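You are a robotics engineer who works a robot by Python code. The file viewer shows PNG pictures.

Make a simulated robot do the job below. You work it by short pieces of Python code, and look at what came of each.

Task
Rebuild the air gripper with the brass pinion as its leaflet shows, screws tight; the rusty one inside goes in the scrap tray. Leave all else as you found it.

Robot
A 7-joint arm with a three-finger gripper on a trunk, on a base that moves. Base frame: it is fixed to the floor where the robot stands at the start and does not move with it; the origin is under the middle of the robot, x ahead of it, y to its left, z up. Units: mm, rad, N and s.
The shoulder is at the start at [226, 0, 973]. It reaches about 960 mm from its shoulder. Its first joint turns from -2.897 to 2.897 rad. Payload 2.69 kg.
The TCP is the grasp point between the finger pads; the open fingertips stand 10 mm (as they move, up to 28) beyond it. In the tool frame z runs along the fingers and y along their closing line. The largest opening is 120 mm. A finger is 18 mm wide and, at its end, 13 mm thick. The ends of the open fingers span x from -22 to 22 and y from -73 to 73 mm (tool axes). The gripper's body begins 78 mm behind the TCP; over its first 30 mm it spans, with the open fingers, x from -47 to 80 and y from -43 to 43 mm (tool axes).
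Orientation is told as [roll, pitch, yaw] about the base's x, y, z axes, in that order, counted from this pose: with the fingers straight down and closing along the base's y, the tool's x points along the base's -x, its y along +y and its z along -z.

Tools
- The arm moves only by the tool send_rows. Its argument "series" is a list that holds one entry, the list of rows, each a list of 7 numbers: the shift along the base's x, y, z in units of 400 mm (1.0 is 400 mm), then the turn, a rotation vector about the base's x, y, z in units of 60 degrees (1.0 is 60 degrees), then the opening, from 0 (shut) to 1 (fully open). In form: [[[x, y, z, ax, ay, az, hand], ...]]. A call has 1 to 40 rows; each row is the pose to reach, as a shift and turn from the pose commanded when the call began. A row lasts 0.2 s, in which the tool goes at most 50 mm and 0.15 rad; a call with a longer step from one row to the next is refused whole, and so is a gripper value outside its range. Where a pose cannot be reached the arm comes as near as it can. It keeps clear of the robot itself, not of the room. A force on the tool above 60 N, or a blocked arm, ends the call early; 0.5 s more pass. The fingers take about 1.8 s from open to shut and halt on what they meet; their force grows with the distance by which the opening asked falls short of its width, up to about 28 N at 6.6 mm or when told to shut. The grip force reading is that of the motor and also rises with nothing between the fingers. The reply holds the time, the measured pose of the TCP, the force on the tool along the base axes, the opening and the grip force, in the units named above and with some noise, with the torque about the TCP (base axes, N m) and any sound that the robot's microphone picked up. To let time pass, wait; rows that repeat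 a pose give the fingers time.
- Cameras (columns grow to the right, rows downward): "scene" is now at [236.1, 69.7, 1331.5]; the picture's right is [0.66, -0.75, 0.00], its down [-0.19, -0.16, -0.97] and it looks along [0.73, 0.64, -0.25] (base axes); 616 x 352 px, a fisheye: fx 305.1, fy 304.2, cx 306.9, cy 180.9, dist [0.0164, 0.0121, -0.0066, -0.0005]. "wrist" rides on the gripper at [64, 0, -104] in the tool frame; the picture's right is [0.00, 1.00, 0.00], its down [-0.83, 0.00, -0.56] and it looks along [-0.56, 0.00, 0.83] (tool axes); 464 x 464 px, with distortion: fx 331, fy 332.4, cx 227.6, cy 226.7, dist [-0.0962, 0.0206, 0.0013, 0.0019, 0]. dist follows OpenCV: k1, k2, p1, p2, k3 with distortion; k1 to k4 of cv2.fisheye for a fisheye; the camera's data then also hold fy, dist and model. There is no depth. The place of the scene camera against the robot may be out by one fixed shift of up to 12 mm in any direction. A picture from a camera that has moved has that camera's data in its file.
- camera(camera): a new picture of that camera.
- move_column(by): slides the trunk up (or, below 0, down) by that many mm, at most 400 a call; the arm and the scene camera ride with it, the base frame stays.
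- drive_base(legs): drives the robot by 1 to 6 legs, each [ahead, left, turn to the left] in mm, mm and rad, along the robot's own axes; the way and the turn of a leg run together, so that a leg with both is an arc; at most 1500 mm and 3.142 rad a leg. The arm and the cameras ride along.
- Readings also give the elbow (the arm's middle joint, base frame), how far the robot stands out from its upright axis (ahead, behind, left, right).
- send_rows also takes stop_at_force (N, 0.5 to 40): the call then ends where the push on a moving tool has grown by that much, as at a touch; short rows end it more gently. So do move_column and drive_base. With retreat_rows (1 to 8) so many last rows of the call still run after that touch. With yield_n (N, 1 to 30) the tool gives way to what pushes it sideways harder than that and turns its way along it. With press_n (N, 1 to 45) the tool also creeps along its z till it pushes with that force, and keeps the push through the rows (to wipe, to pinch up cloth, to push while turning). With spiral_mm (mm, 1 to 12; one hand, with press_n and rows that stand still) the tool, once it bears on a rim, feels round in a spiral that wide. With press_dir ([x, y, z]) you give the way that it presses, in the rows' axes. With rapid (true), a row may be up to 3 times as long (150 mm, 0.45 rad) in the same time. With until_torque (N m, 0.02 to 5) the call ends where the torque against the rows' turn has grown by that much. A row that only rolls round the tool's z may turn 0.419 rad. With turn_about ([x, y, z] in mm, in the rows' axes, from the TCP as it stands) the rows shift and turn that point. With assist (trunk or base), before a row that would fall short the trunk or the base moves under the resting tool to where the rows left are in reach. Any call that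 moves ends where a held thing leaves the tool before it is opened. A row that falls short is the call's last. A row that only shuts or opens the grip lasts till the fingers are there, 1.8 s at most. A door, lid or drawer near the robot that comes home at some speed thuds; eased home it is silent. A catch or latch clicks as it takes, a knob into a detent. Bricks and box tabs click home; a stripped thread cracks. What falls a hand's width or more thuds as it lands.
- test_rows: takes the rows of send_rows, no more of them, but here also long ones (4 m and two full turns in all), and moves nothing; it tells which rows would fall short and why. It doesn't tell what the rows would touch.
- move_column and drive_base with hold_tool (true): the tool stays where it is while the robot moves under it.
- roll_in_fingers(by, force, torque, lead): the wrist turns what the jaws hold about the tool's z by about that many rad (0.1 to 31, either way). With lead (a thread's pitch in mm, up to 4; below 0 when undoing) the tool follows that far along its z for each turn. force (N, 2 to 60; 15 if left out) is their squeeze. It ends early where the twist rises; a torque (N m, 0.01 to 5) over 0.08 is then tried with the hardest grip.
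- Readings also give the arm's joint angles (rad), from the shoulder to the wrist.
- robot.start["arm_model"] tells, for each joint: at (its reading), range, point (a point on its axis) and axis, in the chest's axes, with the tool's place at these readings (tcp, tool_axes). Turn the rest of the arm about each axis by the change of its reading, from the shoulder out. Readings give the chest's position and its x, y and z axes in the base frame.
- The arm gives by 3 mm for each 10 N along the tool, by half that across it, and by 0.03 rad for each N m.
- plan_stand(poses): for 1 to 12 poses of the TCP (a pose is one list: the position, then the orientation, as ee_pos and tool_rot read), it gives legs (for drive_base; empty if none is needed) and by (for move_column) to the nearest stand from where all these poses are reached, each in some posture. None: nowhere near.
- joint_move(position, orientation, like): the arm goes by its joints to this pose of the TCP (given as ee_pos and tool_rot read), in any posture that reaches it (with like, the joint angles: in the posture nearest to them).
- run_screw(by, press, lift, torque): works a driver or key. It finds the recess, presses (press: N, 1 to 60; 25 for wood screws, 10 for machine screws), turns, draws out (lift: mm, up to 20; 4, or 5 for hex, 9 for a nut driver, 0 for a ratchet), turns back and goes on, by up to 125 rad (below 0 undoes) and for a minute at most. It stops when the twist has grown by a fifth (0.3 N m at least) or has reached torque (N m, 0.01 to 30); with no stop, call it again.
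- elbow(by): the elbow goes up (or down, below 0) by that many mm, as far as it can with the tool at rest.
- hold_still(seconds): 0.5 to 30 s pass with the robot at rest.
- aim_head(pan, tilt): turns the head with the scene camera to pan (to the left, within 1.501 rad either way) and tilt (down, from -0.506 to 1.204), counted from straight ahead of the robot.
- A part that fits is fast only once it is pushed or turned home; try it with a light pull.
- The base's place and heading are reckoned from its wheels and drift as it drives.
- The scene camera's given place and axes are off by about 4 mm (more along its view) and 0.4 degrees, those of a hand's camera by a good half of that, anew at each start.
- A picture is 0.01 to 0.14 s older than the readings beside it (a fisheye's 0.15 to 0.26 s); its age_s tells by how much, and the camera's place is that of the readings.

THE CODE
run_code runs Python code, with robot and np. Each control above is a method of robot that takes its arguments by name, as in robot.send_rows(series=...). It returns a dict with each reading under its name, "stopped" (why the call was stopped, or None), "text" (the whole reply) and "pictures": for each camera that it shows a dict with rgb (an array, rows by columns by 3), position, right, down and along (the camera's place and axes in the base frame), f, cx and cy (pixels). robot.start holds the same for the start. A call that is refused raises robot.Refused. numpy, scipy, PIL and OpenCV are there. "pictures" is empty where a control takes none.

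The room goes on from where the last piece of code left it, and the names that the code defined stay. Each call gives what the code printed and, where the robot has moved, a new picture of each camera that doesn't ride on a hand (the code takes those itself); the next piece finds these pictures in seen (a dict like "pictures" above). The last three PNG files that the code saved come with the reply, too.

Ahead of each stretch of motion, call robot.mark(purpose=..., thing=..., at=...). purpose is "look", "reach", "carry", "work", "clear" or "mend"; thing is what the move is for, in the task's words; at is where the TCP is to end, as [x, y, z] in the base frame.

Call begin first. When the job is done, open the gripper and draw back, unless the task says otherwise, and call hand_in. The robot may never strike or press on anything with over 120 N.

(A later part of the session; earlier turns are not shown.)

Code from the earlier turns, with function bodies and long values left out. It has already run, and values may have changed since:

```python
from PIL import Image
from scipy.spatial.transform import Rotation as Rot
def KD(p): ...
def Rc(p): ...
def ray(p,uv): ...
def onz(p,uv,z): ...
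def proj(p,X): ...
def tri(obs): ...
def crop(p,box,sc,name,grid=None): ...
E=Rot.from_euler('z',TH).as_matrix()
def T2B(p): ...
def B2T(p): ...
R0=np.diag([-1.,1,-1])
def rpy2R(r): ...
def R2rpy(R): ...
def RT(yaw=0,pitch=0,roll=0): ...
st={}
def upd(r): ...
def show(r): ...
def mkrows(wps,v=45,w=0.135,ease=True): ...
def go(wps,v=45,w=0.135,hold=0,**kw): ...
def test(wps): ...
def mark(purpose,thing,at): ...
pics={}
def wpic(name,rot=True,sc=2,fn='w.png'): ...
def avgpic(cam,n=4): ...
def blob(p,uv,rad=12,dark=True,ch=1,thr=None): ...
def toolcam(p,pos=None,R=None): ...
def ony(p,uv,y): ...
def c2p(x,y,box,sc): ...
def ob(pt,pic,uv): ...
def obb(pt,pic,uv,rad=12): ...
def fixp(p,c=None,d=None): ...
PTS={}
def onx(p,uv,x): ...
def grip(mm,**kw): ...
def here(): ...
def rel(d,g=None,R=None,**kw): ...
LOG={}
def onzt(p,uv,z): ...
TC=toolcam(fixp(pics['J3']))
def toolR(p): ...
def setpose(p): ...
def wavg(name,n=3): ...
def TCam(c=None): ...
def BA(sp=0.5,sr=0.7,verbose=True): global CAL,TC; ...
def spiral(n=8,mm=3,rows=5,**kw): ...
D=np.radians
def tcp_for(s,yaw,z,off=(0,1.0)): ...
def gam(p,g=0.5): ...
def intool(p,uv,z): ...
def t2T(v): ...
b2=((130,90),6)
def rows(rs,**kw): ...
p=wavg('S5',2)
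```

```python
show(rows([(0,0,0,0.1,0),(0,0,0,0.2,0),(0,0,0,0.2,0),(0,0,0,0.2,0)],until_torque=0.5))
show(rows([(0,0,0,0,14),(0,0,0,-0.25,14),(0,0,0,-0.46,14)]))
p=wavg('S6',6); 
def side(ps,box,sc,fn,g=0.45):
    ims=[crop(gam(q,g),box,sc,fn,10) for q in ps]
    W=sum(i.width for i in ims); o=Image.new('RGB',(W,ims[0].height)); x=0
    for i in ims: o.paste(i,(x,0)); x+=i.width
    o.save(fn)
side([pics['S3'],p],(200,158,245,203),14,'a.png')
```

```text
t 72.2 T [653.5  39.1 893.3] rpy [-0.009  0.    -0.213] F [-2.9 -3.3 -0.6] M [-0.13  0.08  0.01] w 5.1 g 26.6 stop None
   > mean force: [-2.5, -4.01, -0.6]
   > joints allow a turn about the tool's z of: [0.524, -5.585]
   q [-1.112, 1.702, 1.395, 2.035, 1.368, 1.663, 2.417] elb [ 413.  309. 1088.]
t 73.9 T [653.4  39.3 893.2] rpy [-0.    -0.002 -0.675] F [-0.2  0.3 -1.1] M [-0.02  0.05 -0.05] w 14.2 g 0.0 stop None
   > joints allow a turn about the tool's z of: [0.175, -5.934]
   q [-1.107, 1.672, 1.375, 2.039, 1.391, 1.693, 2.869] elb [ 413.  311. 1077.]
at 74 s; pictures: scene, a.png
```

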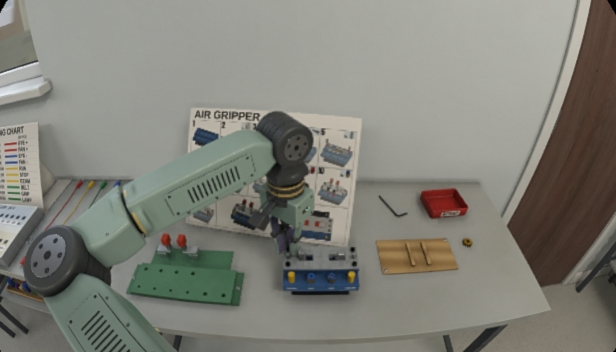

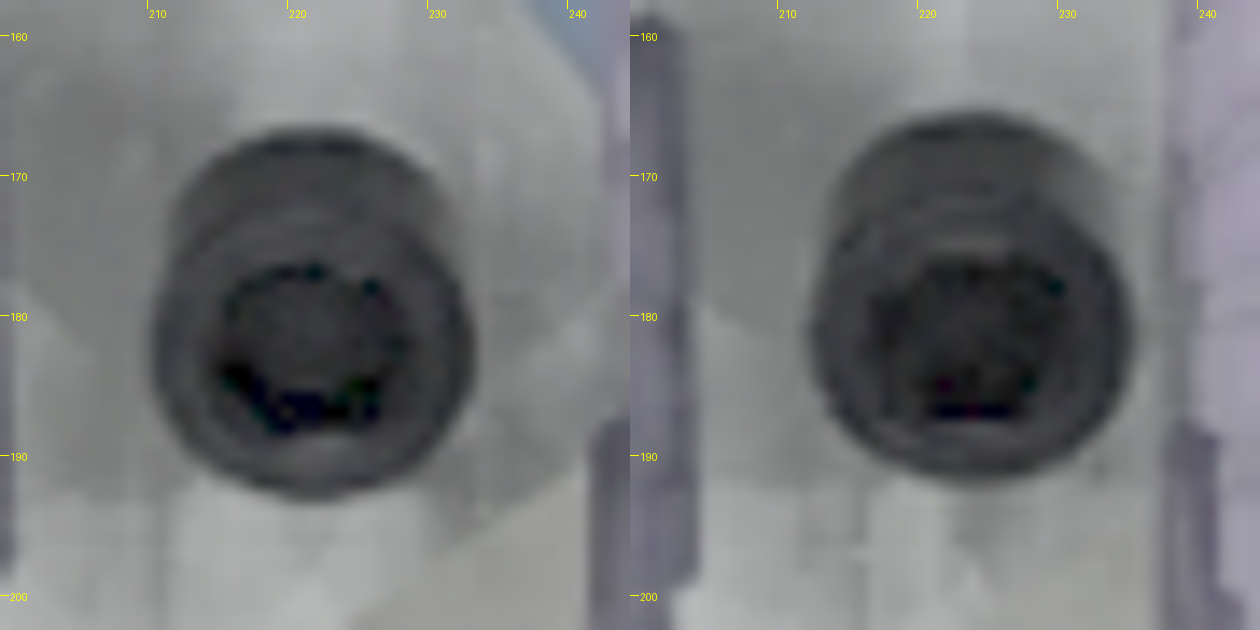

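```python
def yawnow(): return Rot.from_matrix(E.T@st['R']@R0).as_euler('xyz')[2]
def wrap(a): return (a+np.pi)%(2*np.pi)-np.pi
def strokes(a0,a1,n,dz=0.0,gc=3.5,go_=14,first=(0,0,0),end_closed=False,**kw):
    """n strokes from yaw a0 to a1 (gripping), back with open fingers; dz rise per stroke"""
    y=yawnow(); A0=wrap(a0-y); A1=A0+(a1-a0); rs=[]; fx,fy,z=first
    if abs(A0)>0.03: 
        if abs(A0)>0.4: rs.append((fx,fy,z,A0/2,go_))
        rs+= [(fx,fy,z,A0,go_)]*2
    for i in range(n):
        rs+=[(fx,fy,z,A0,gc),(fx,fy,z+dz/2,(A0+A1)/2,gc),(fx,fy,z+dz,A1,gc),(fx,fy,z+dz,A1,gc)]; z+=dz
        if i==n-1 and end_closed: break
        rs+=[(fx,fy,z,A1,go_),(fx,fy,z,(A0+A1)/2,go_),(fx,fy,z,A0,go_)]
        if i<n-1: rs+=[(fx,fy,z,A0,go_)]
    return rows(rs,**kw)
show(strokes(D(-42),D(-9.5),4,dz=0.09,first=(-0.2,-0.3,0.5)))
p=wavg('S7',4); side([pics['S6'],p],(170,130,245,203),9,'a.png')
```

```text
t 84.1 T [652.8  40.7 894.8] rpy [-0.003 -0.003 -0.733] F [ 0.2  0.  -0.2] M [0.   0.01 0.03] w 14.2 g 0.1 stop None
   > joints allow a turn about the tool's z of: [0.0, -6.109]
   q [-1.103, 1.667, 1.368, 2.033, 1.391, 1.703, 2.93] elb [ 420.  310. 1074.]
at 84 s; pictures: scene, a.png
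```

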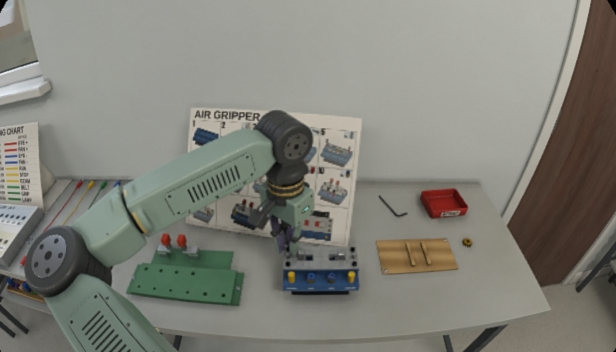

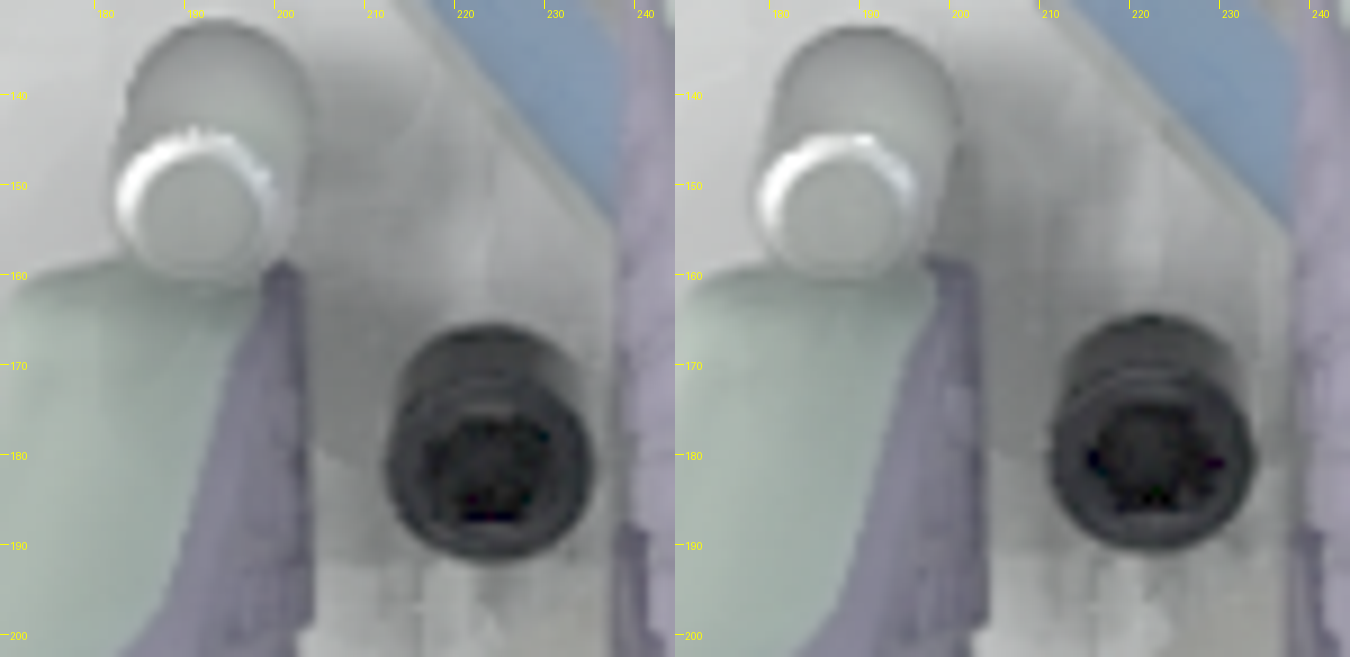

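```python
def headfit(p,uv0=(222,178),thr=None):
    """silhouette of the dark head: middle column, far edge and near edge (subpixel)"""
    a=p['rgb'].astype(float).mean(2); u0,v0=uv0
    sub=a[v0-22:v0+24,u0-14:u0+15]
    lo=np.percentile(sub,15); 
    def edge(prof,i0,step):
        i=i0
        while 0<i+step<len(prof)-1 and prof[i+step]<lo+22: i+=step
        hi=prof[min(max(i+3*step,0),len(prof)-1)]; mid=(hi+prof[i-2*step])/2
        i-=2*step
        while prof[i+step]<mid: i+=step
        return i+step*(mid-prof[i])/(prof[i+step]-prof[i])
    row=a[v0+2:v0+5].mean(0); ul,ur=edge(row,u0,-1),edge(row,u0,1); uc=(ul+ur)/2
    col=a[:,int(round(uc))-1:int(round(uc))+2].mean(1)
    return np.array([uc,edge(col,v0,-1),edge(col,v0,1),ur-ul])
for k in ['S3','S6','S7']: print(k,headfit(pics[k]),blob(pics[k],(156,107),18,ch=None,thr=70) )
show(strokes(D(-42),D(-9.5),5,dz=0.09))
show(strokes(D(-42),D(-9.5),5,dz=0.09))
p=wavg('S8',4); print(headfit(p),blob(p,(154,108),18,ch=None,thr=70)); side([pics['S7'],p],(135,85,245,203),6,'a.png')
```

```text
S3 [221.78 166.5  193.53  23.26] (array([158.87, 106.79]), np.float64(29.0193126295847))
S6 [223.79 165.32 192.32  23.33] (array([159.62, 106.4 ]), np.float64(28.82916388008529))
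S7 [222.44 164.11 191.31  23.55] (array([154.63, 108.99]), np.float64(28.481555210921222))
t 96.7 T [653.   40.1 895.3] rpy [-0.002 -0.001 -0.739] F [-0.2 -0.  -0.9] M [0.02 0.   0.01] w 14.2 g 0.0 stop None
   > joints allow a turn about the tool's z of: [0.0, -6.109]
   q [-1.101, 1.667, 1.368, 2.033, 1.391, 1.705, 2.93] elb [ 417.  311. 1076.]
t 108.7 T [653.1  40.9 895.5] rpy [-0.005 -0.002 -0.73 ] F [ 0.1 -0.7 -0.1] M [ 0.02 -0.02  0.02] w 14.2 g 0.1 stop None
   > joints allow a turn about the tool's z of: [0.0, -6.109]
   q [-1.103, 1.663, 1.367, 2.033, 1.391, 1.709, 2.925] elb [ 418.  307. 1077.]
[222.93 166.17 193.26  23.04] (array([156.19, 109.33]), np.float64(28.272970984540095))
at 109 s; pictures: scene, a.png
```

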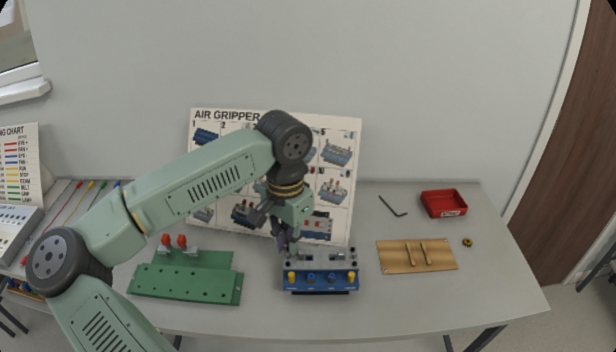

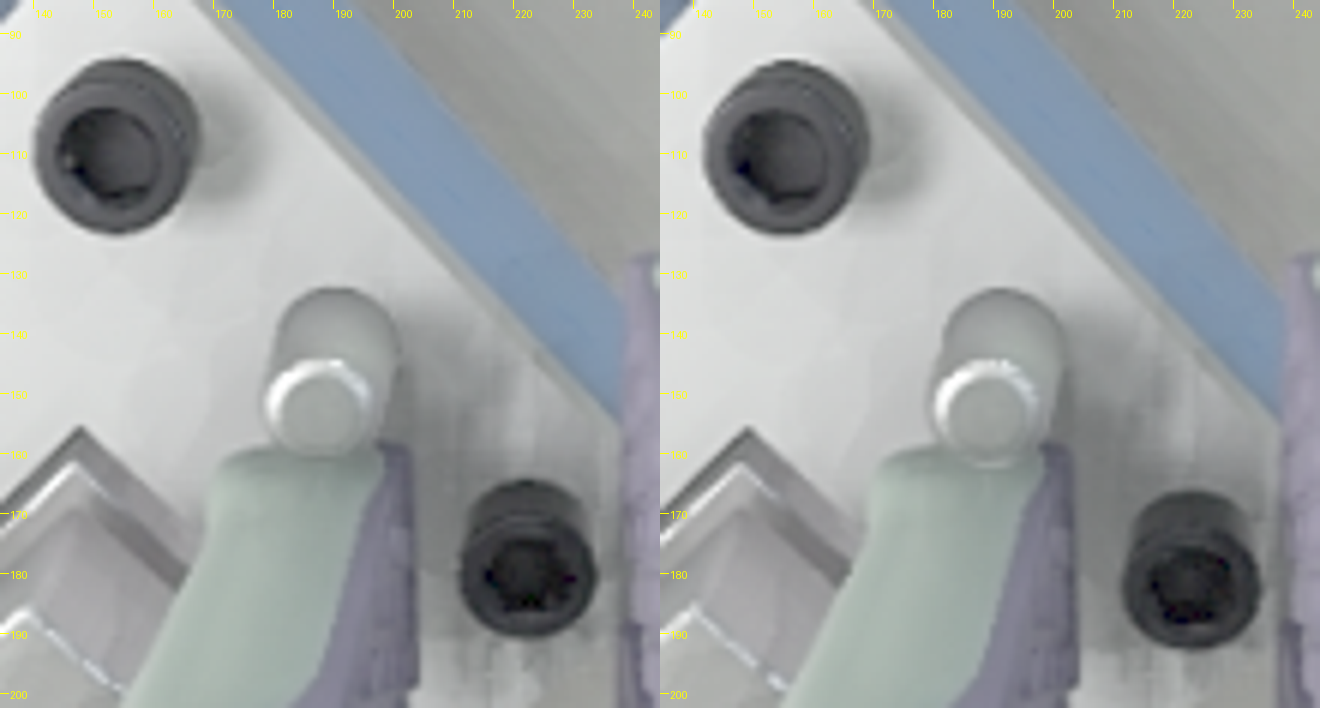

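```python
def pull(d=1.5):
    z0=here()[2]
    r=rows([(0,0,d,0,st['g']*120)]*4)
    print('pull: rose',round(here()[2]-z0,1),[l for l in r['text'].split('\n') if 'mean force' in l],r['stopped']); return r
show(strokes(D(-42),D(-9.5),5,dz=0.12,end_closed=True))
r=pull(); show(r)
p=wavg('S9',2); crop(gam(p),(135,85,260,210),7,'a.png',10)
```

```text
t 119.4 T [652.7  40.4 896.3] rpy [-0.007  0.004 -0.159] F [-2.5 -0.8  1.1] M [0.02 0.04 0.02] w 5.5 g 17.6 stop None
   > joints allow a turn about the tool's z of: [0.524, -5.411]
   q [-1.107, 1.703, 1.388, 2.03, 1.367, 1.674, 2.36] elb [ 416.  309. 1089.]
pull: rose 0.0 ['mean force: [-3.19, -1.67, -2.34]'] None
t 120.3 T [652.8  40.5 896.3] rpy [-0.007  0.006 -0.159] F [-3.8  0.1 -2. ] M [-0.03  0.05  0.  ] w 5.5 g 18.7 stop None
   > mean force: [-3.19, -1.67, -2.34]
   > joints allow a turn about the tool's z of: [0.524, -5.411]
   q [-1.107, 1.703, 1.388, 2.03, 1.365, 1.676, 2.361] elb [ 416.  309. 1089.]
at 120 s; pictures: scene, a.png
```

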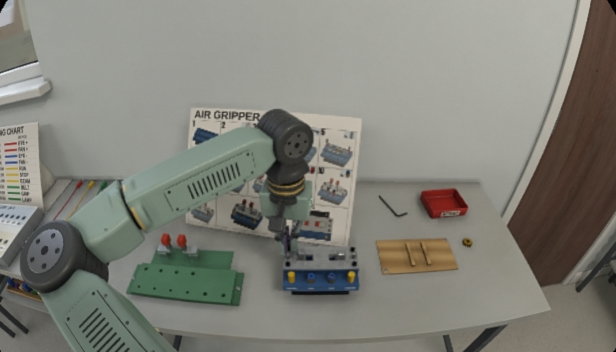

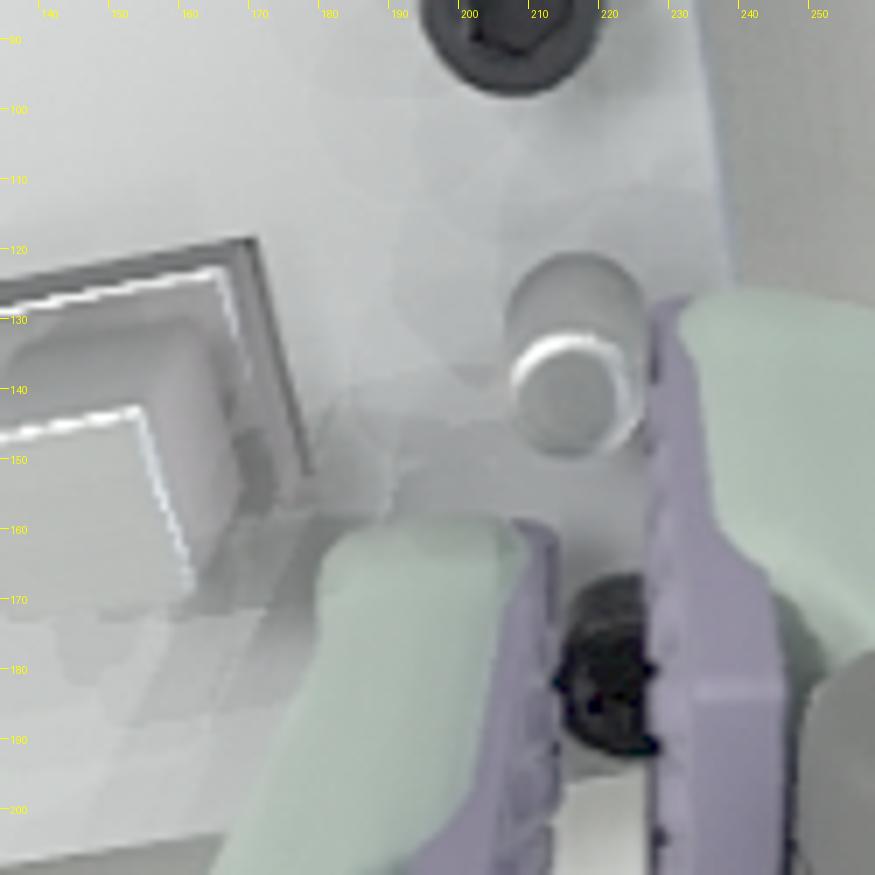

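```python
def strokes(a0,a1,n,dz=0.0,gc=3.5,go_=14,first=(0,0,0),end_closed=False,**kw):
    y=yawnow(); A0=wrap(a0-y); A1=A0+(a1-a0); rs=[]; fx,fy,z=first
    if st['g']*120<go_-1: rs.append((0,0,0,0,go_))
    if abs(A0)>0.03:
        if abs(A0)>0.4: rs.append((fx,fy,z,A0/2,go_))
        rs+= [(fx,fy,z,A0,go_)]*2
    for i in range(n):
        rs+=[(fx,fy,z,A0,gc),(fx,fy,z+dz/2,(A0+A1)/2,gc),(fx,fy,z+dz,A1,gc),(fx,fy,z+dz,A1,gc)]; z+=dz
        if i==n-1 and end_closed: break
        rs+=[(fx,fy,z,A1,go_),(fx,fy,z,(A0+A1)/2,go_),(fx,fy,z,A0,go_)]
        if i<n-1: rs+=[(fx,fy,z,A0,go_)]
    return rows(rs,**kw)
def meanF(r):
    l=[l for l in r['text'].split('\n') if 'mean force' in l]
    return np.array(eval(l[0].split(':')[1]))@E if l else None
show(strokes(D(-42),D(-10.5),5,dz=0.12,first=(0,0,-1.2),end_closed=True))
r=pull(); show(r)
```

```text
t 133.5 T [652.5  40.5 896.7] rpy [-0.005  0.001 -0.18 ] F [-1.1 -0.7  0.8] M [-0.04 -0.02 -0.04] w 5.5 g 16.4 stop None
   > joints allow a turn about the tool's z of: [0.524, -5.411]
   q [-1.108, 1.7, 1.384, 2.033, 1.367, 1.674, 2.381] elb [ 414.  309. 1087.]
pull: rose 0.0 ['mean force: [-0.19, -0.67, -2.73]'] None
t 134.3 T [652.5  40.5 896.7] rpy [-0.006  0.001 -0.183] F [ 0.1 -0.3 -2.5] M [-0.03 -0.04  0.  ] w 5.5 g 16.4 stop None
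   > mean force: [-0.19, -0.67, -2.73]
   > joints allow a turn about the tool's z of: [0.524, -5.411]
   q [-1.108, 1.7, 1.384, 2.033, 1.367, 1.676, 2.386] elb [ 414.  309. 1087.]
at 134 s; pictures: scene
```

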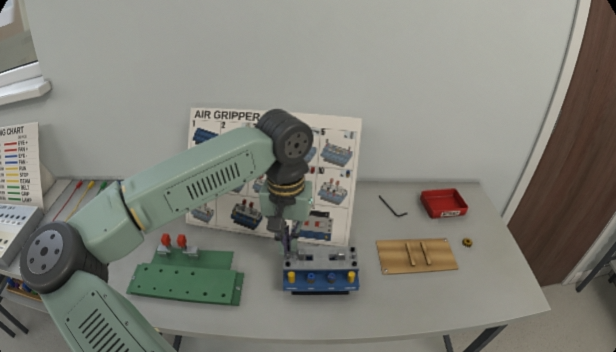

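```python
show(strokes(D(-42),D(-10.5),5,dz=0.12,first=(0,0,-1.3),end_closed=True))
r=pull()
p=wavg('S10',2); side([pics['S9'],p],(185,110,250,205),9,'a.png')
```

```text
t 147.4 T [652.8  39.7 899.8] rpy [-0.002 -0.002 -0.183] F [-0.2 -2.7  2.8] M [-0.06  0.01 -0.01] w 5.3 g 26.3 stop None
   > joints allow a turn about the tool's z of: [0.524, -5.411]
   q [-1.11, 1.7, 1.381, 2.033, 1.368, 1.677, 2.384] elb [ 414.  309. 1087.]
pull: rose -0.8 ['mean force: [0.16, -1.23, -0.49]'] None
at 148 s; pictures: scene, a.png
```

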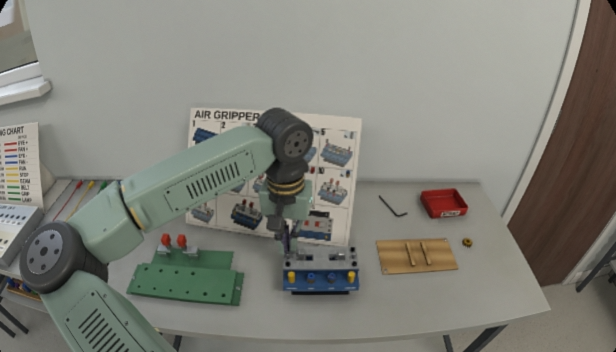

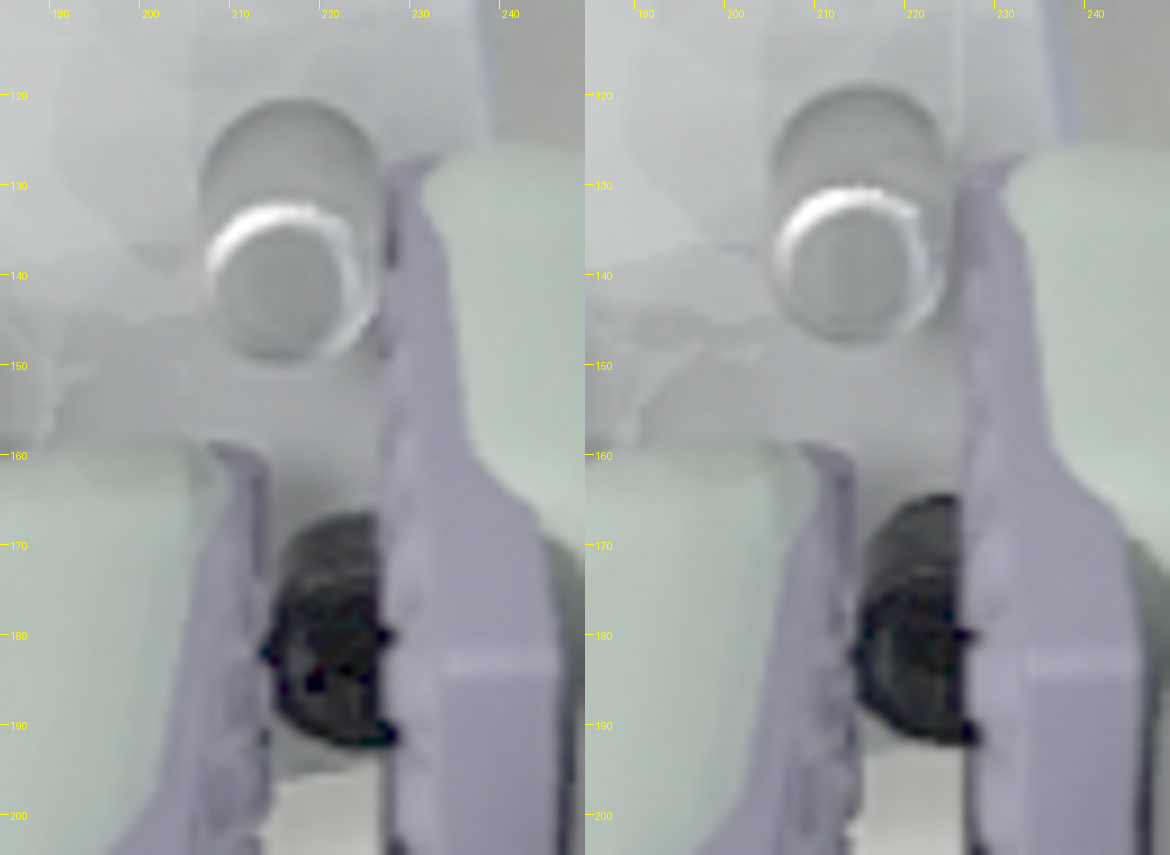

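```python
r=pull(2.0); show(r)
p=wavg('S11',2); side([pics['S10'],p],(185,110,250,205),9,'a.png'); print(pics['S9']['d'],pics['S10']['d'],p['d'])
```

```text
pull: rose 3.5 ['mean force: [-0.23, -0.12, -0.04]'] None
t 149.2 T [652.5  39.8 902.5] rpy [-0.003 -0.002 -0.19 ] F [ 0.2 -0.2  0.4] M [ 0.02 -0.03 -0.02] w 5.3 g 26.3 stop None
   > mean force: [-0.23, -0.12, -0.04]
   > joints allow a turn about the tool's z of: [0.524, -5.411]
   q [-1.108, 1.703, 1.375, 2.03, 1.361, 1.681, 2.389] elb [ 415.  309. 1089.]
[1.11 0.02 1.43] [1.66 0.99 1.07] [0.97 1.08 1.23]
at 149 s; pictures: scene, a.png
```

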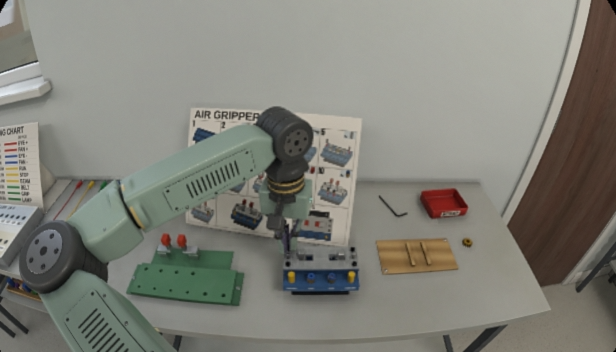

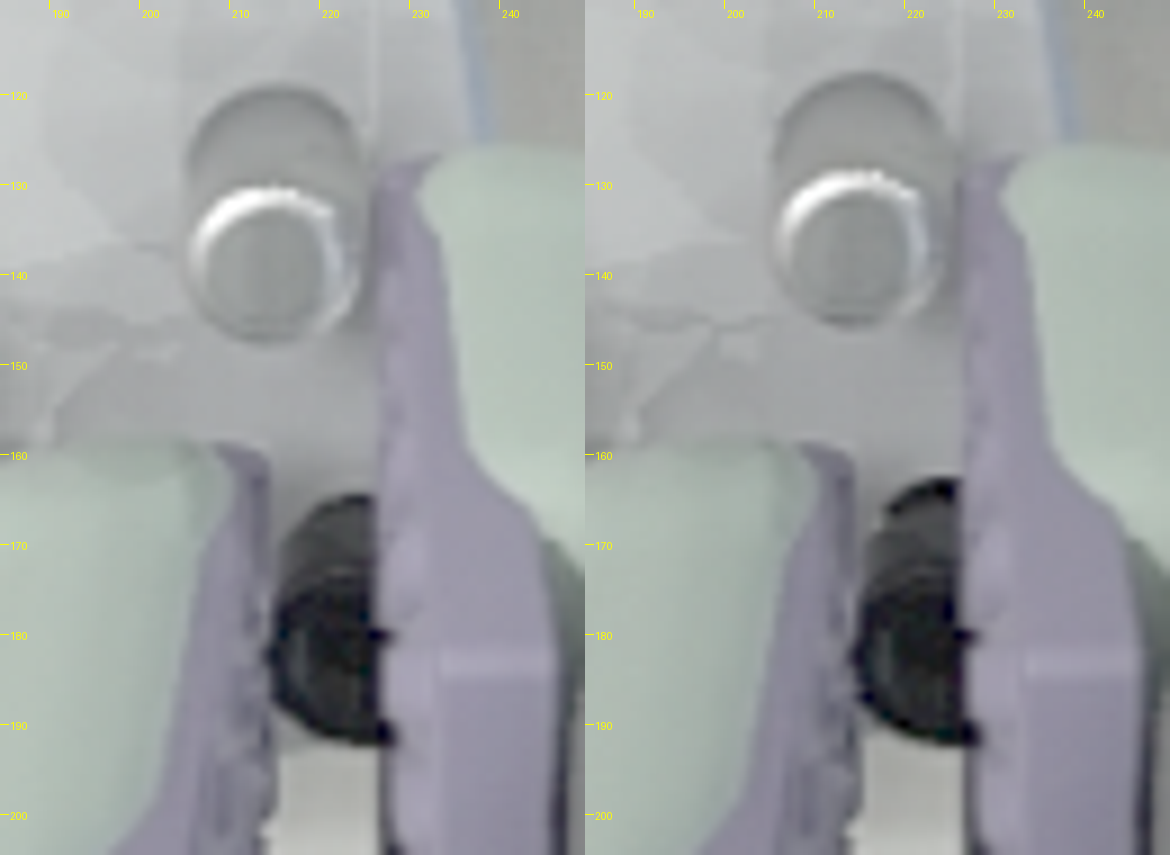

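```python
LOG['BL_free']=(here(),st['R'].copy())
HOLE={k:PTS[k][:2].copy() for k in ['hf0','hf1','hf2','hf3','hf4','hf5','hb2','hb3','hb4','hb5']}
yh=D(20)
tg=tcp_for(HOLE['hf2'],yh,866,off=(0,2.0))
mark('carry','back left screw',tcp_for(HOLE['hf2'],yh,842,off=(0,2.0)))
h=here()
go([(h+[0,0,14],None,0),(h+[-4,20,32],None,0),((590,180,915),RT(D(12)),0),(tg+[0,0,15],RT(yh),0),(tg,RT(yh),0)],v=[10,25,45,40,15])
p=wavg('H1',3); crop(gam(p,0.6),(120,60,330,230),5,'a.png',10)
```

```text
t 152.2 T [569.  253.2 865.1] rpy [0.004 0.002 0.35 ] F [-0.3  0.1  0.3] M [0.02 0.02 0.  ] w 5.3 g 26.1 stop None
   > joints allow a turn about the tool's z of: [0.524, -3.665]
   q [-1.66, 1.672, 1.456, 2.068, 1.431, 1.628, 2.381] elb [ 230.  363. 1078.]
at 152 s; pictures: scene, a.png
```

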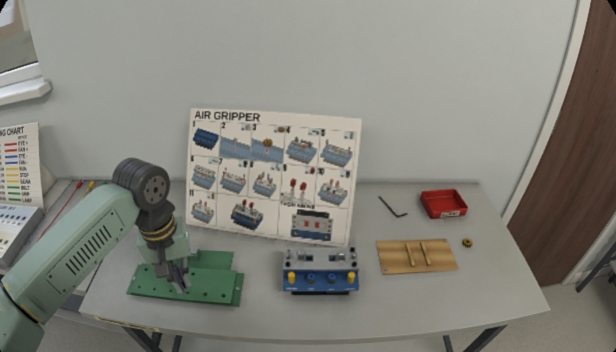

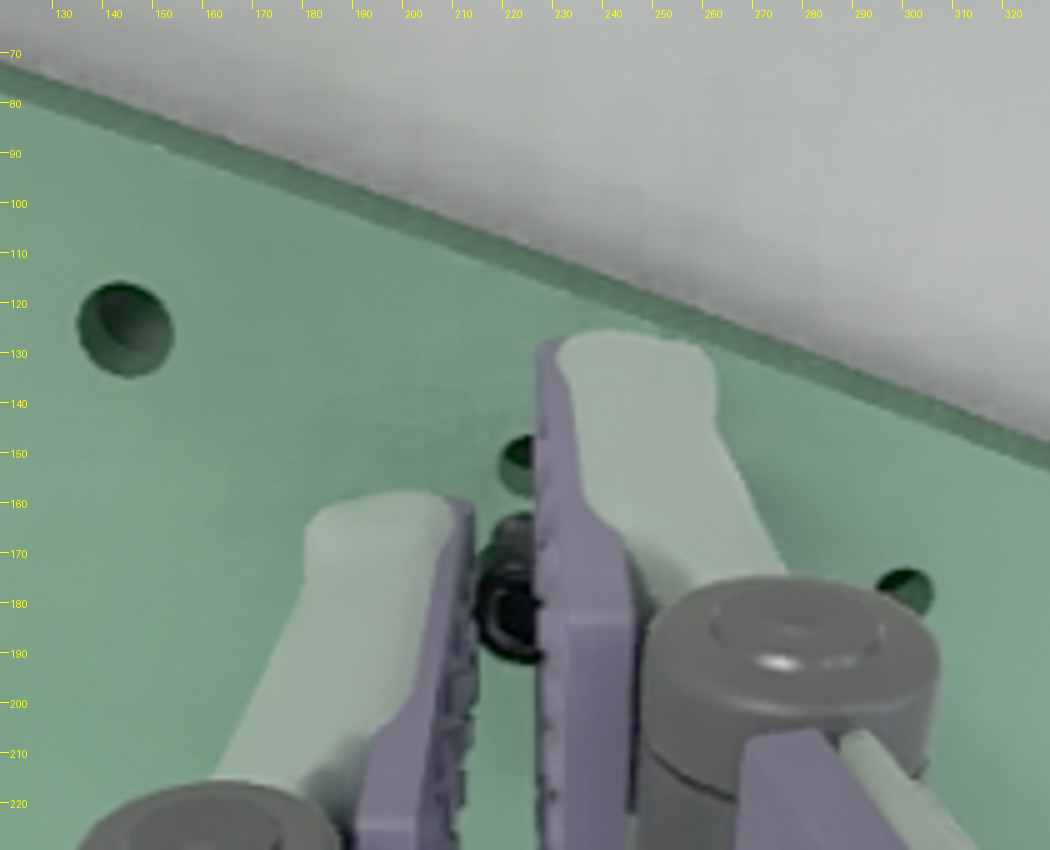

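```python
p=pics['H1']; crop(gam(p,0.6),(205,140,240,200),16,'a.png',5)
hb=blob(p,(144,125),14)[0]; print(hb,intool(p,hb,811.4),HOLE['hf1'])
print('hole',intool(p,(225.7,152.7),811.5))
for z in (23,24,25): print('head',onzt(TC,(225.5,192.3),z)+[5,0,0], onzt(TC,(214,181.5),z)+[0,5,0])
for z in (37,38,39): print('tip',onzt(TC,(224.5,161.7),z)-[3,0,0], onzt(TC,(218,167),z)+[0,3,0])
```

```text
[144.57 125.4 ] (array([ 14.93, -35.76,  53.21]), array([567.74, 214.63, 811.4 ])) [568.43 214.5 ]
hole (array([ 1.36,  1.88, 53.25]), array([567.59, 254.64, 811.5 ]))
head [ 0.91  1.92 23.  ] [ 0.83  2.26 23.  ]
head [ 0.39  1.91 24.  ] [ 0.34  2.22 24.  ]
head [-0.14  1.91 25.  ] [-0.15  2.18 25.  ]
tip [ 0.52  1.42 37.  ] [ 1.03  1.55 37.  ]
tip [ 0.11  1.41 38.  ] [ 0.6   1.52 38.  ]
tip [-0.31  1.4  39.  ] [ 0.16  1.49 39.  ]
at 152 s; pictures: a.png
```

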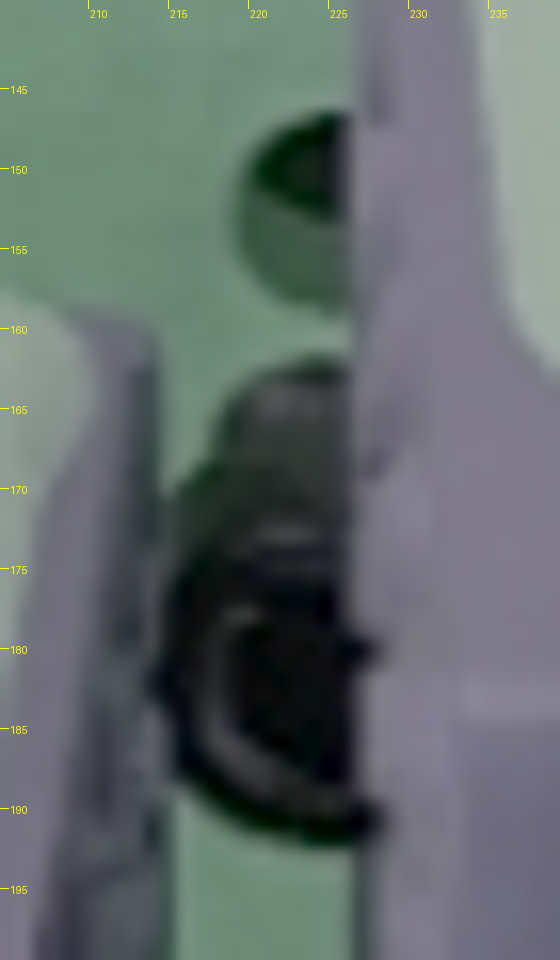

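```python
def holeoff(p,names,rad=15):
    """where the TCP really is, in the model's bench axes, from holes in the picture"""
    q=fixp(p); offs=[]
    for n in names:
        uv=proj(q,T2B(PTS[n]))
        for i in range(2): uv,dia=blob(p,uv,rad)
        offs.append(PTS[n]-B2T(onz(q,uv,PTS[n][2])))
    o=np.mean(offs,0); return B2T(p['pt']+0.5*p['d'])+o
def tipT(p,tcp,v): return tcp+E.T@p['Rt']@np.array(v,float)
TIP=(0.3,1.6,38)
p=pics['H1']; e=PTS['hf2']-tipT(p,holeoff(p,['hf1']),TIP); print(e)
rel((e[0]*0.6,e[1]*0.6,-12),v=6)
p=wavg('H2',2); e=PTS['hf2']-tipT(p,holeoff(p,['hf1']),TIP); print(e); crop(gam(p,0.6),(205,140,240,200),12,'a.png',5)
```

```text
[ -1.12  -0.09 -15.12]
t 153.6 T [568.8 253.4 852.8] rpy [ 0.008 -0.001  0.35 ] F [ 0.5  0.9 -0.5] M [-0.01 -0.02  0.01] w 5.3 g 26.3 stop None
   > joints allow a turn about the tool's z of: [0.524, -4.189]
   q [-1.663, 1.658, 1.478, 2.077, 1.454, 1.614, 2.379] elb [ 225.  366. 1070.]
[ 0.06 -0.16 -3.79]
at 154 s; pictures: scene, a.png
```

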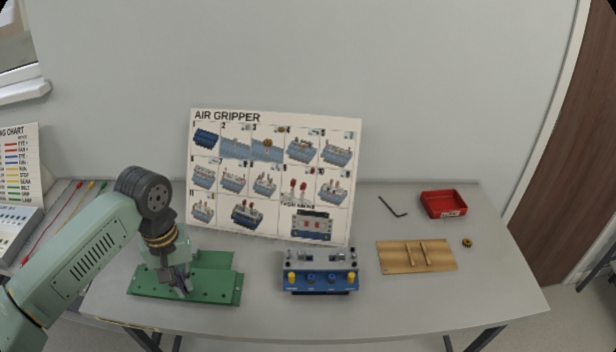

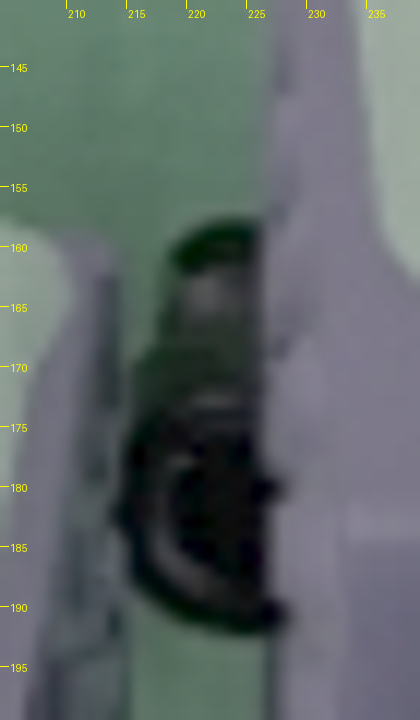

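```python
rel((0,0,-14),v=3,stop_at_force=3)
```

```text
t 155.5 T [569.2 252.7 843.7] rpy [0.006 0.    0.349] F [0.3 0.7 0.3] M [ 0.01  0.03 -0.02] w 5.3 g 26.6 stop stopped in row 7: the force on the tool changed by as much as was asked; the commanded pose now lies on the row's line, as far along as the tool got
   > joints allow a turn about the tool's z of: [0.524, -5.061]
   > stopped in row 7: the force on the tool changed by as much as was asked; the commanded pose now lies on the row's line, as far along as the tool got
   q [-1.662, 1.648, 1.499, 2.082, 1.475, 1.6, 2.375] elb [ 230.  362. 1064.]
at 155 s; pictures: scene
```

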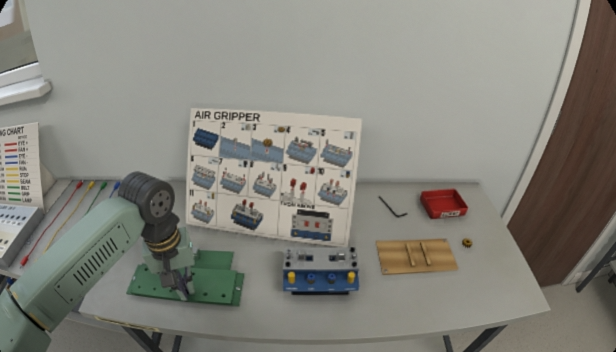

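```python
LOG['hf2_park']=(here(),st['R'].copy())
mark('clear','back left screw',here()+[0,0,25])
grip(18)
SIL=dict(L=np.array([589.2,33.1]),R=np.array([589.3,-83.2]))
h=here()
go([(h+[0,0,22],None,18)],v=15)
p=wavg('H3',2); crop(gam(p,0.6),(180,120,270,200),8,'b.png',10)
ys=D(22)
mark('reach','left silencer',tcp_for(SIL['L'],ys,895,off=(0,0.7)))
tg=tcp_for(SIL['L'],ys,912,off=(0,0.7))
go([((575,180,915),RT(ys),21),(tg+[0,25,20],RT(ys),22),(tg,RT(ys),22)],v=[45,45,20])
p=wavg('S12',2); crop(gam(p,0.6),(130,80,330,260),5,'a.png',10)
```

```text
t 156.0 T [569.3 252.7 843.6] rpy [0.006 0.    0.349] F [-0.5  0.2  0.4] M [ 0.03 -0.02  0.  ] w 17.8 g 0.1 stop None
   > mean force: [0.03, 0.06, -0.09]
   > joints allow a turn about the tool's z of: [0.524, -5.061]
   q [-1.662, 1.648, 1.499, 2.082, 1.475, 1.6, 2.375] elb [ 230.  362. 1064.]
t 157.1 T [568.3 252.5 864.5] rpy [ 0.007 -0.002  0.35 ] F [ 0.5 -0.1  0.1] M [0.01 0.04 0.  ] w 17.8 g 0.0 stop None
   > joints allow a turn about the tool's z of: [0.524, -3.84]
   q [-1.663, 1.672, 1.456, 2.077, 1.431, 1.625, 2.377] elb [ 225.  363. 1076.]
t 159.3 T [589.1  32.7 911.9] rpy [-0.003  0.002  0.387] F [-0.9 -0.8  0.2] M [-0.01  0.01  0.01] w 20.8 g 0.1 stop None
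   > joints allow a turn about the tool's z of: [1.222, -1.571]
   q [-1.234, 1.827, 1.363, 2.225, 1.241, 1.573, 1.744] elb [ 374.  322. 1131.]
at 159 s; pictures: scene, b.png, a.png
```

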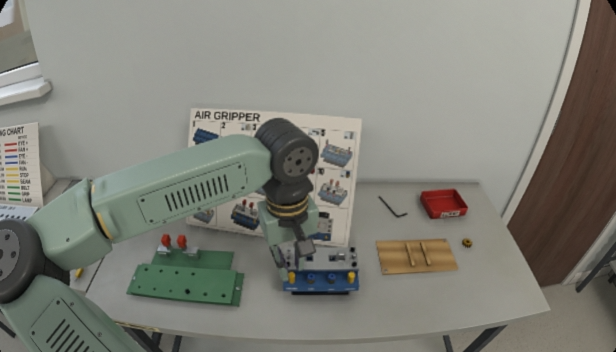

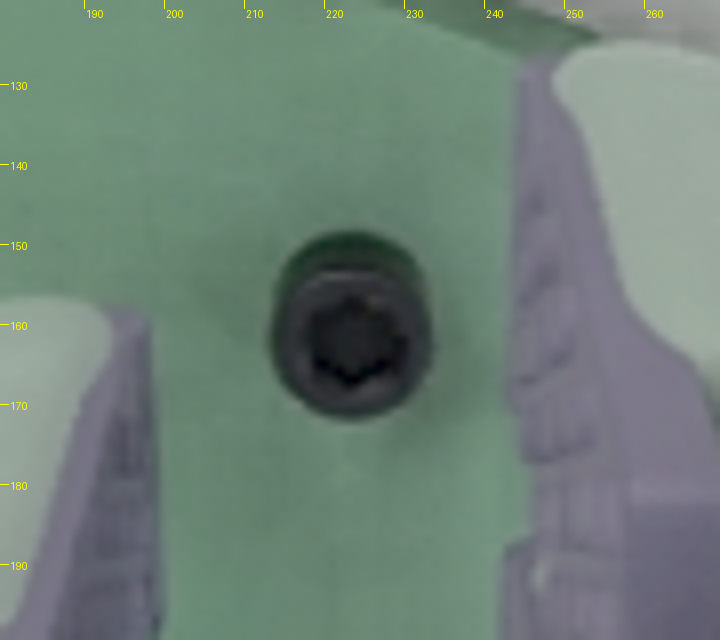

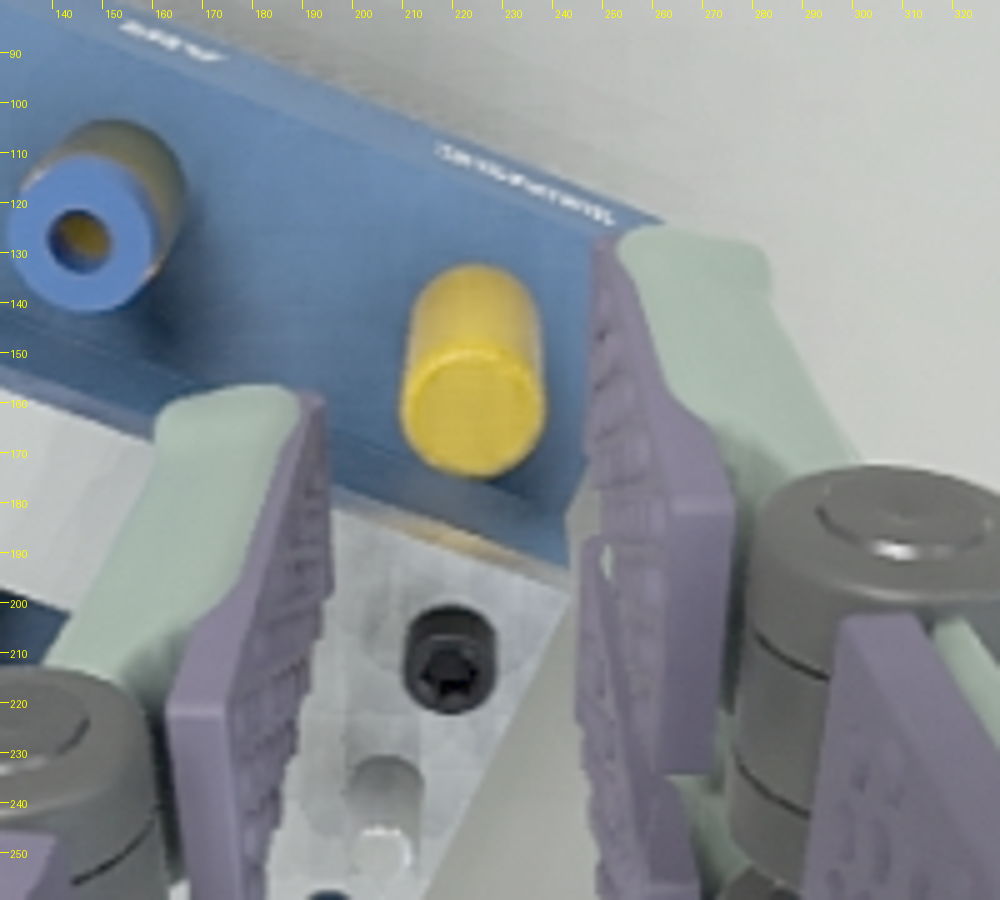

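```python
p=pics['S12']; b=((130,80),5)
a,X=intool(p,c2p(473,412,*b),869.1); print(a,X)
print(intool(p,c2p(450,673,*b),870.2))
rel(t2T((a[0]*0.6,(a[1]-0.7)*0.6,0))+np.array([0,0,895.0-here()[2]]),v=5,stop_at_force=3)
p=wavg('S13',2); crop(gam(p,0.6),(160,120,290,250),6,'a.png',10)
mark('work','left silencer',here())
grip(0)
r=pull(2.5); show(r)
```

```text
[ 1.07  1.19 42.63] [588.69  33.3  869.1 ]
(array([-26.01,  -1.16,  41.51]), array([614.67,  41.32, 870.2 ]))
t 160.8 T [589.7  32.5 895.6] rpy [-0.004  0.002  0.387] F [-0.1 -0.8 -0.2] M [0.01 0.01 0.02] w 20.8 g 0.1 stop None
   > joints allow a turn about the tool's z of: [1.222, -1.745]
   q [-1.234, 1.808, 1.4, 2.241, 1.276, 1.552, 1.737] elb [ 371.  322. 1127.]
t 162.0 T [589.8  33.4 895.8] rpy [-0.004  0.002  0.387] F [-0.4 -0.2  4.9] M [0.01 0.04 0.01] w 0.0 g 22.1 stop None
   > mean force: [-0.18, -0.46, 2.09]
   > joints allow a turn about the tool's z of: [1.222, -1.745]
   q [-1.234, 1.81, 1.396, 2.241, 1.274, 1.553, 1.738] elb [ 371.  322. 1127.]
pull: rose 0.1 ['mean force: [0.19, -0.12, 0.2]'] None
t 162.9 T [589.9  33.5 895.9] rpy [-0.004  0.002  0.387] F [0.6 0.4 0.5] M [-0.01  0.    0.  ] w 0.0 g 21.6 stop None
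   > mean force: [0.19, -0.12, 0.2]
   > joints allow a turn about the tool's z of: [1.222, -1.745]
   q [-1.236, 1.81, 1.395, 2.241, 1.272, 1.553, 1.738] elb [ 372.  322. 1128.]
at 163 s; pictures: scene, a.png
```

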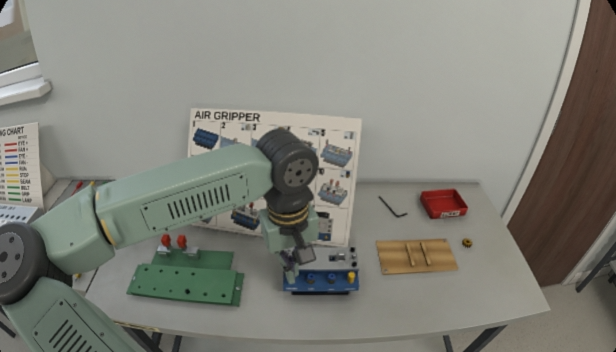

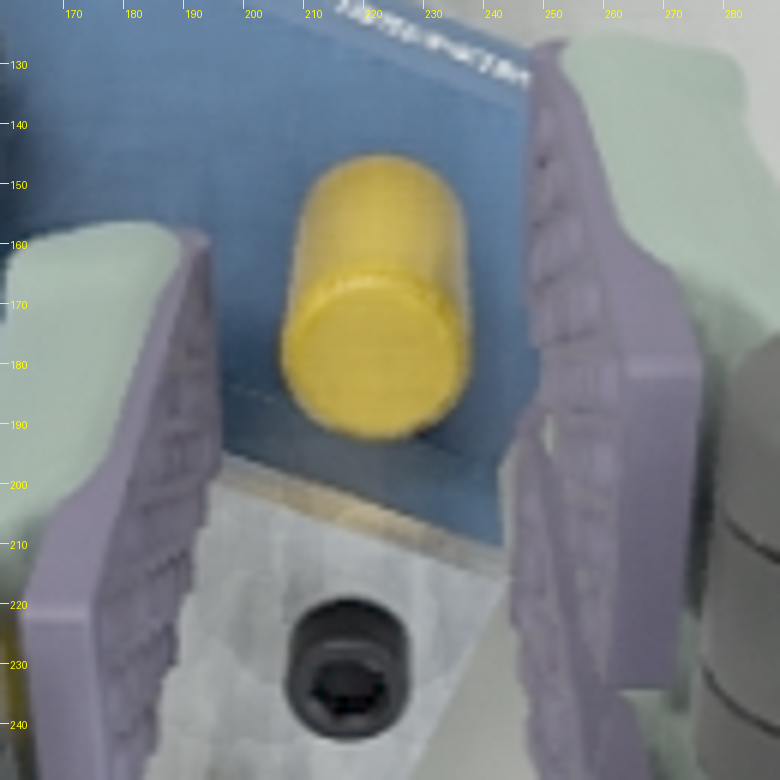

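```python
print(pics['S13']['d']@E, pics['S3']['d']@E)
mark('mend','left silencer',(589.5,32.7,894))
grip(17)
rel((0,0,-7),v=1.5,stop_at_force=2.5)
p=wavg('S14',2); print(p['d']@E); side([pics['S13'],p],(160,120,290,250),5,'a.png',0.7)
```

```text
[0.09 0.03 0.41] [1.45 0.11 0.2 ]
t 163.7 T [587.9  32.3 896.6] rpy [-0.004  0.002  0.387] F [ 0.5 -0.1 -0.4] M [-0.   -0.04 -0.03] w 16.6 g 0.1 stop None
   > mean force: [0.3, -0.28, 0.57]
   > joints allow a turn about the tool's z of: [1.222, -1.745]
   q [-1.236, 1.81, 1.395, 2.244, 1.272, 1.553, 1.735] elb [ 372.  322. 1128.]
t 165.4 T [588.1  32.3 894.2] rpy [-0.004  0.002  0.387] F [0.4 0.1 0.6] M [ 0.01 -0.01  0.06] w 16.6 g 0.3 stop stopped in row 6: the force on the tool changed by as much as was asked; the commanded pose now lies on the row's line, as far along as the tool got
   > joints allow a turn about the tool's z of: [1.222, -1.92]
   > stopped in row 6: the force on the tool changed by as much as was asked; the commanded pose now lies on the row's line, as far along as the tool got
   q [-1.236, 1.806, 1.403, 2.246, 1.281, 1.55, 1.737] elb [ 370.  325. 1123.]
[-0.22  0.32  0.6 ]
at 165 s; pictures: scene, a.png
```

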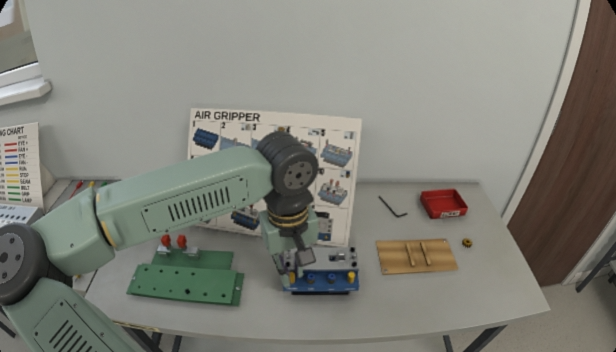

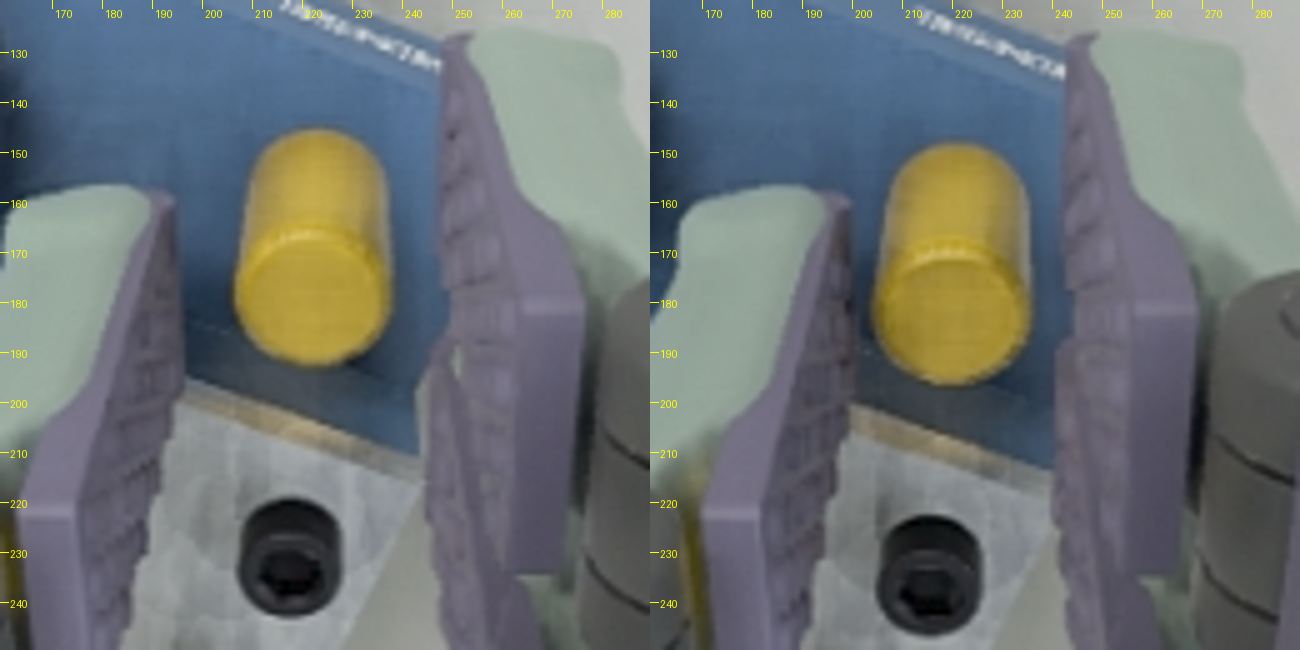

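```python
mark('work','left silencer',here())
show(rows([(0,0,0,0,8.0)]*3))
r=pull(1.6); show(r)
p=wavg('S15',2); side([pics['S14'],p],(160,120,290,250),5,'a.png',0.7)
```

```text
t 166.6 T [588.   31.9 894.3] rpy [-0.003  0.002  0.387] F [-0.5 -0.   0.4] M [-0.03  0.01 -0.01] w 11.6 g 13.1 stop None
   > mean force: [-0.5, 0.47, 0.29]
   > joints allow a turn about the tool's z of: [1.222, -1.92]
   > heard: pop
   q [-1.236, 1.808, 1.403, 2.246, 1.281, 1.55, 1.733] elb [ 370.  325. 1123.]
pull: rose -0.5 ['mean force: [0.11, 0.99, -2.59]'] None
t 167.5 T [590.   32.3 893.8] rpy [-0.001  0.002  0.387] F [-0.4  0.5 -3. ] M [0.02 0.03 0.02] w 11.6 g 13.1 stop None
   > mean force: [0.11, 0.99, -2.59]
   > joints allow a turn about the tool's z of: [1.222, -1.92]
   > heard: snap
   q [-1.232, 1.808, 1.403, 2.244, 1.279, 1.55, 1.733] elb [ 371.  322. 1128.]
at 168 s; pictures: scene, a.png
```

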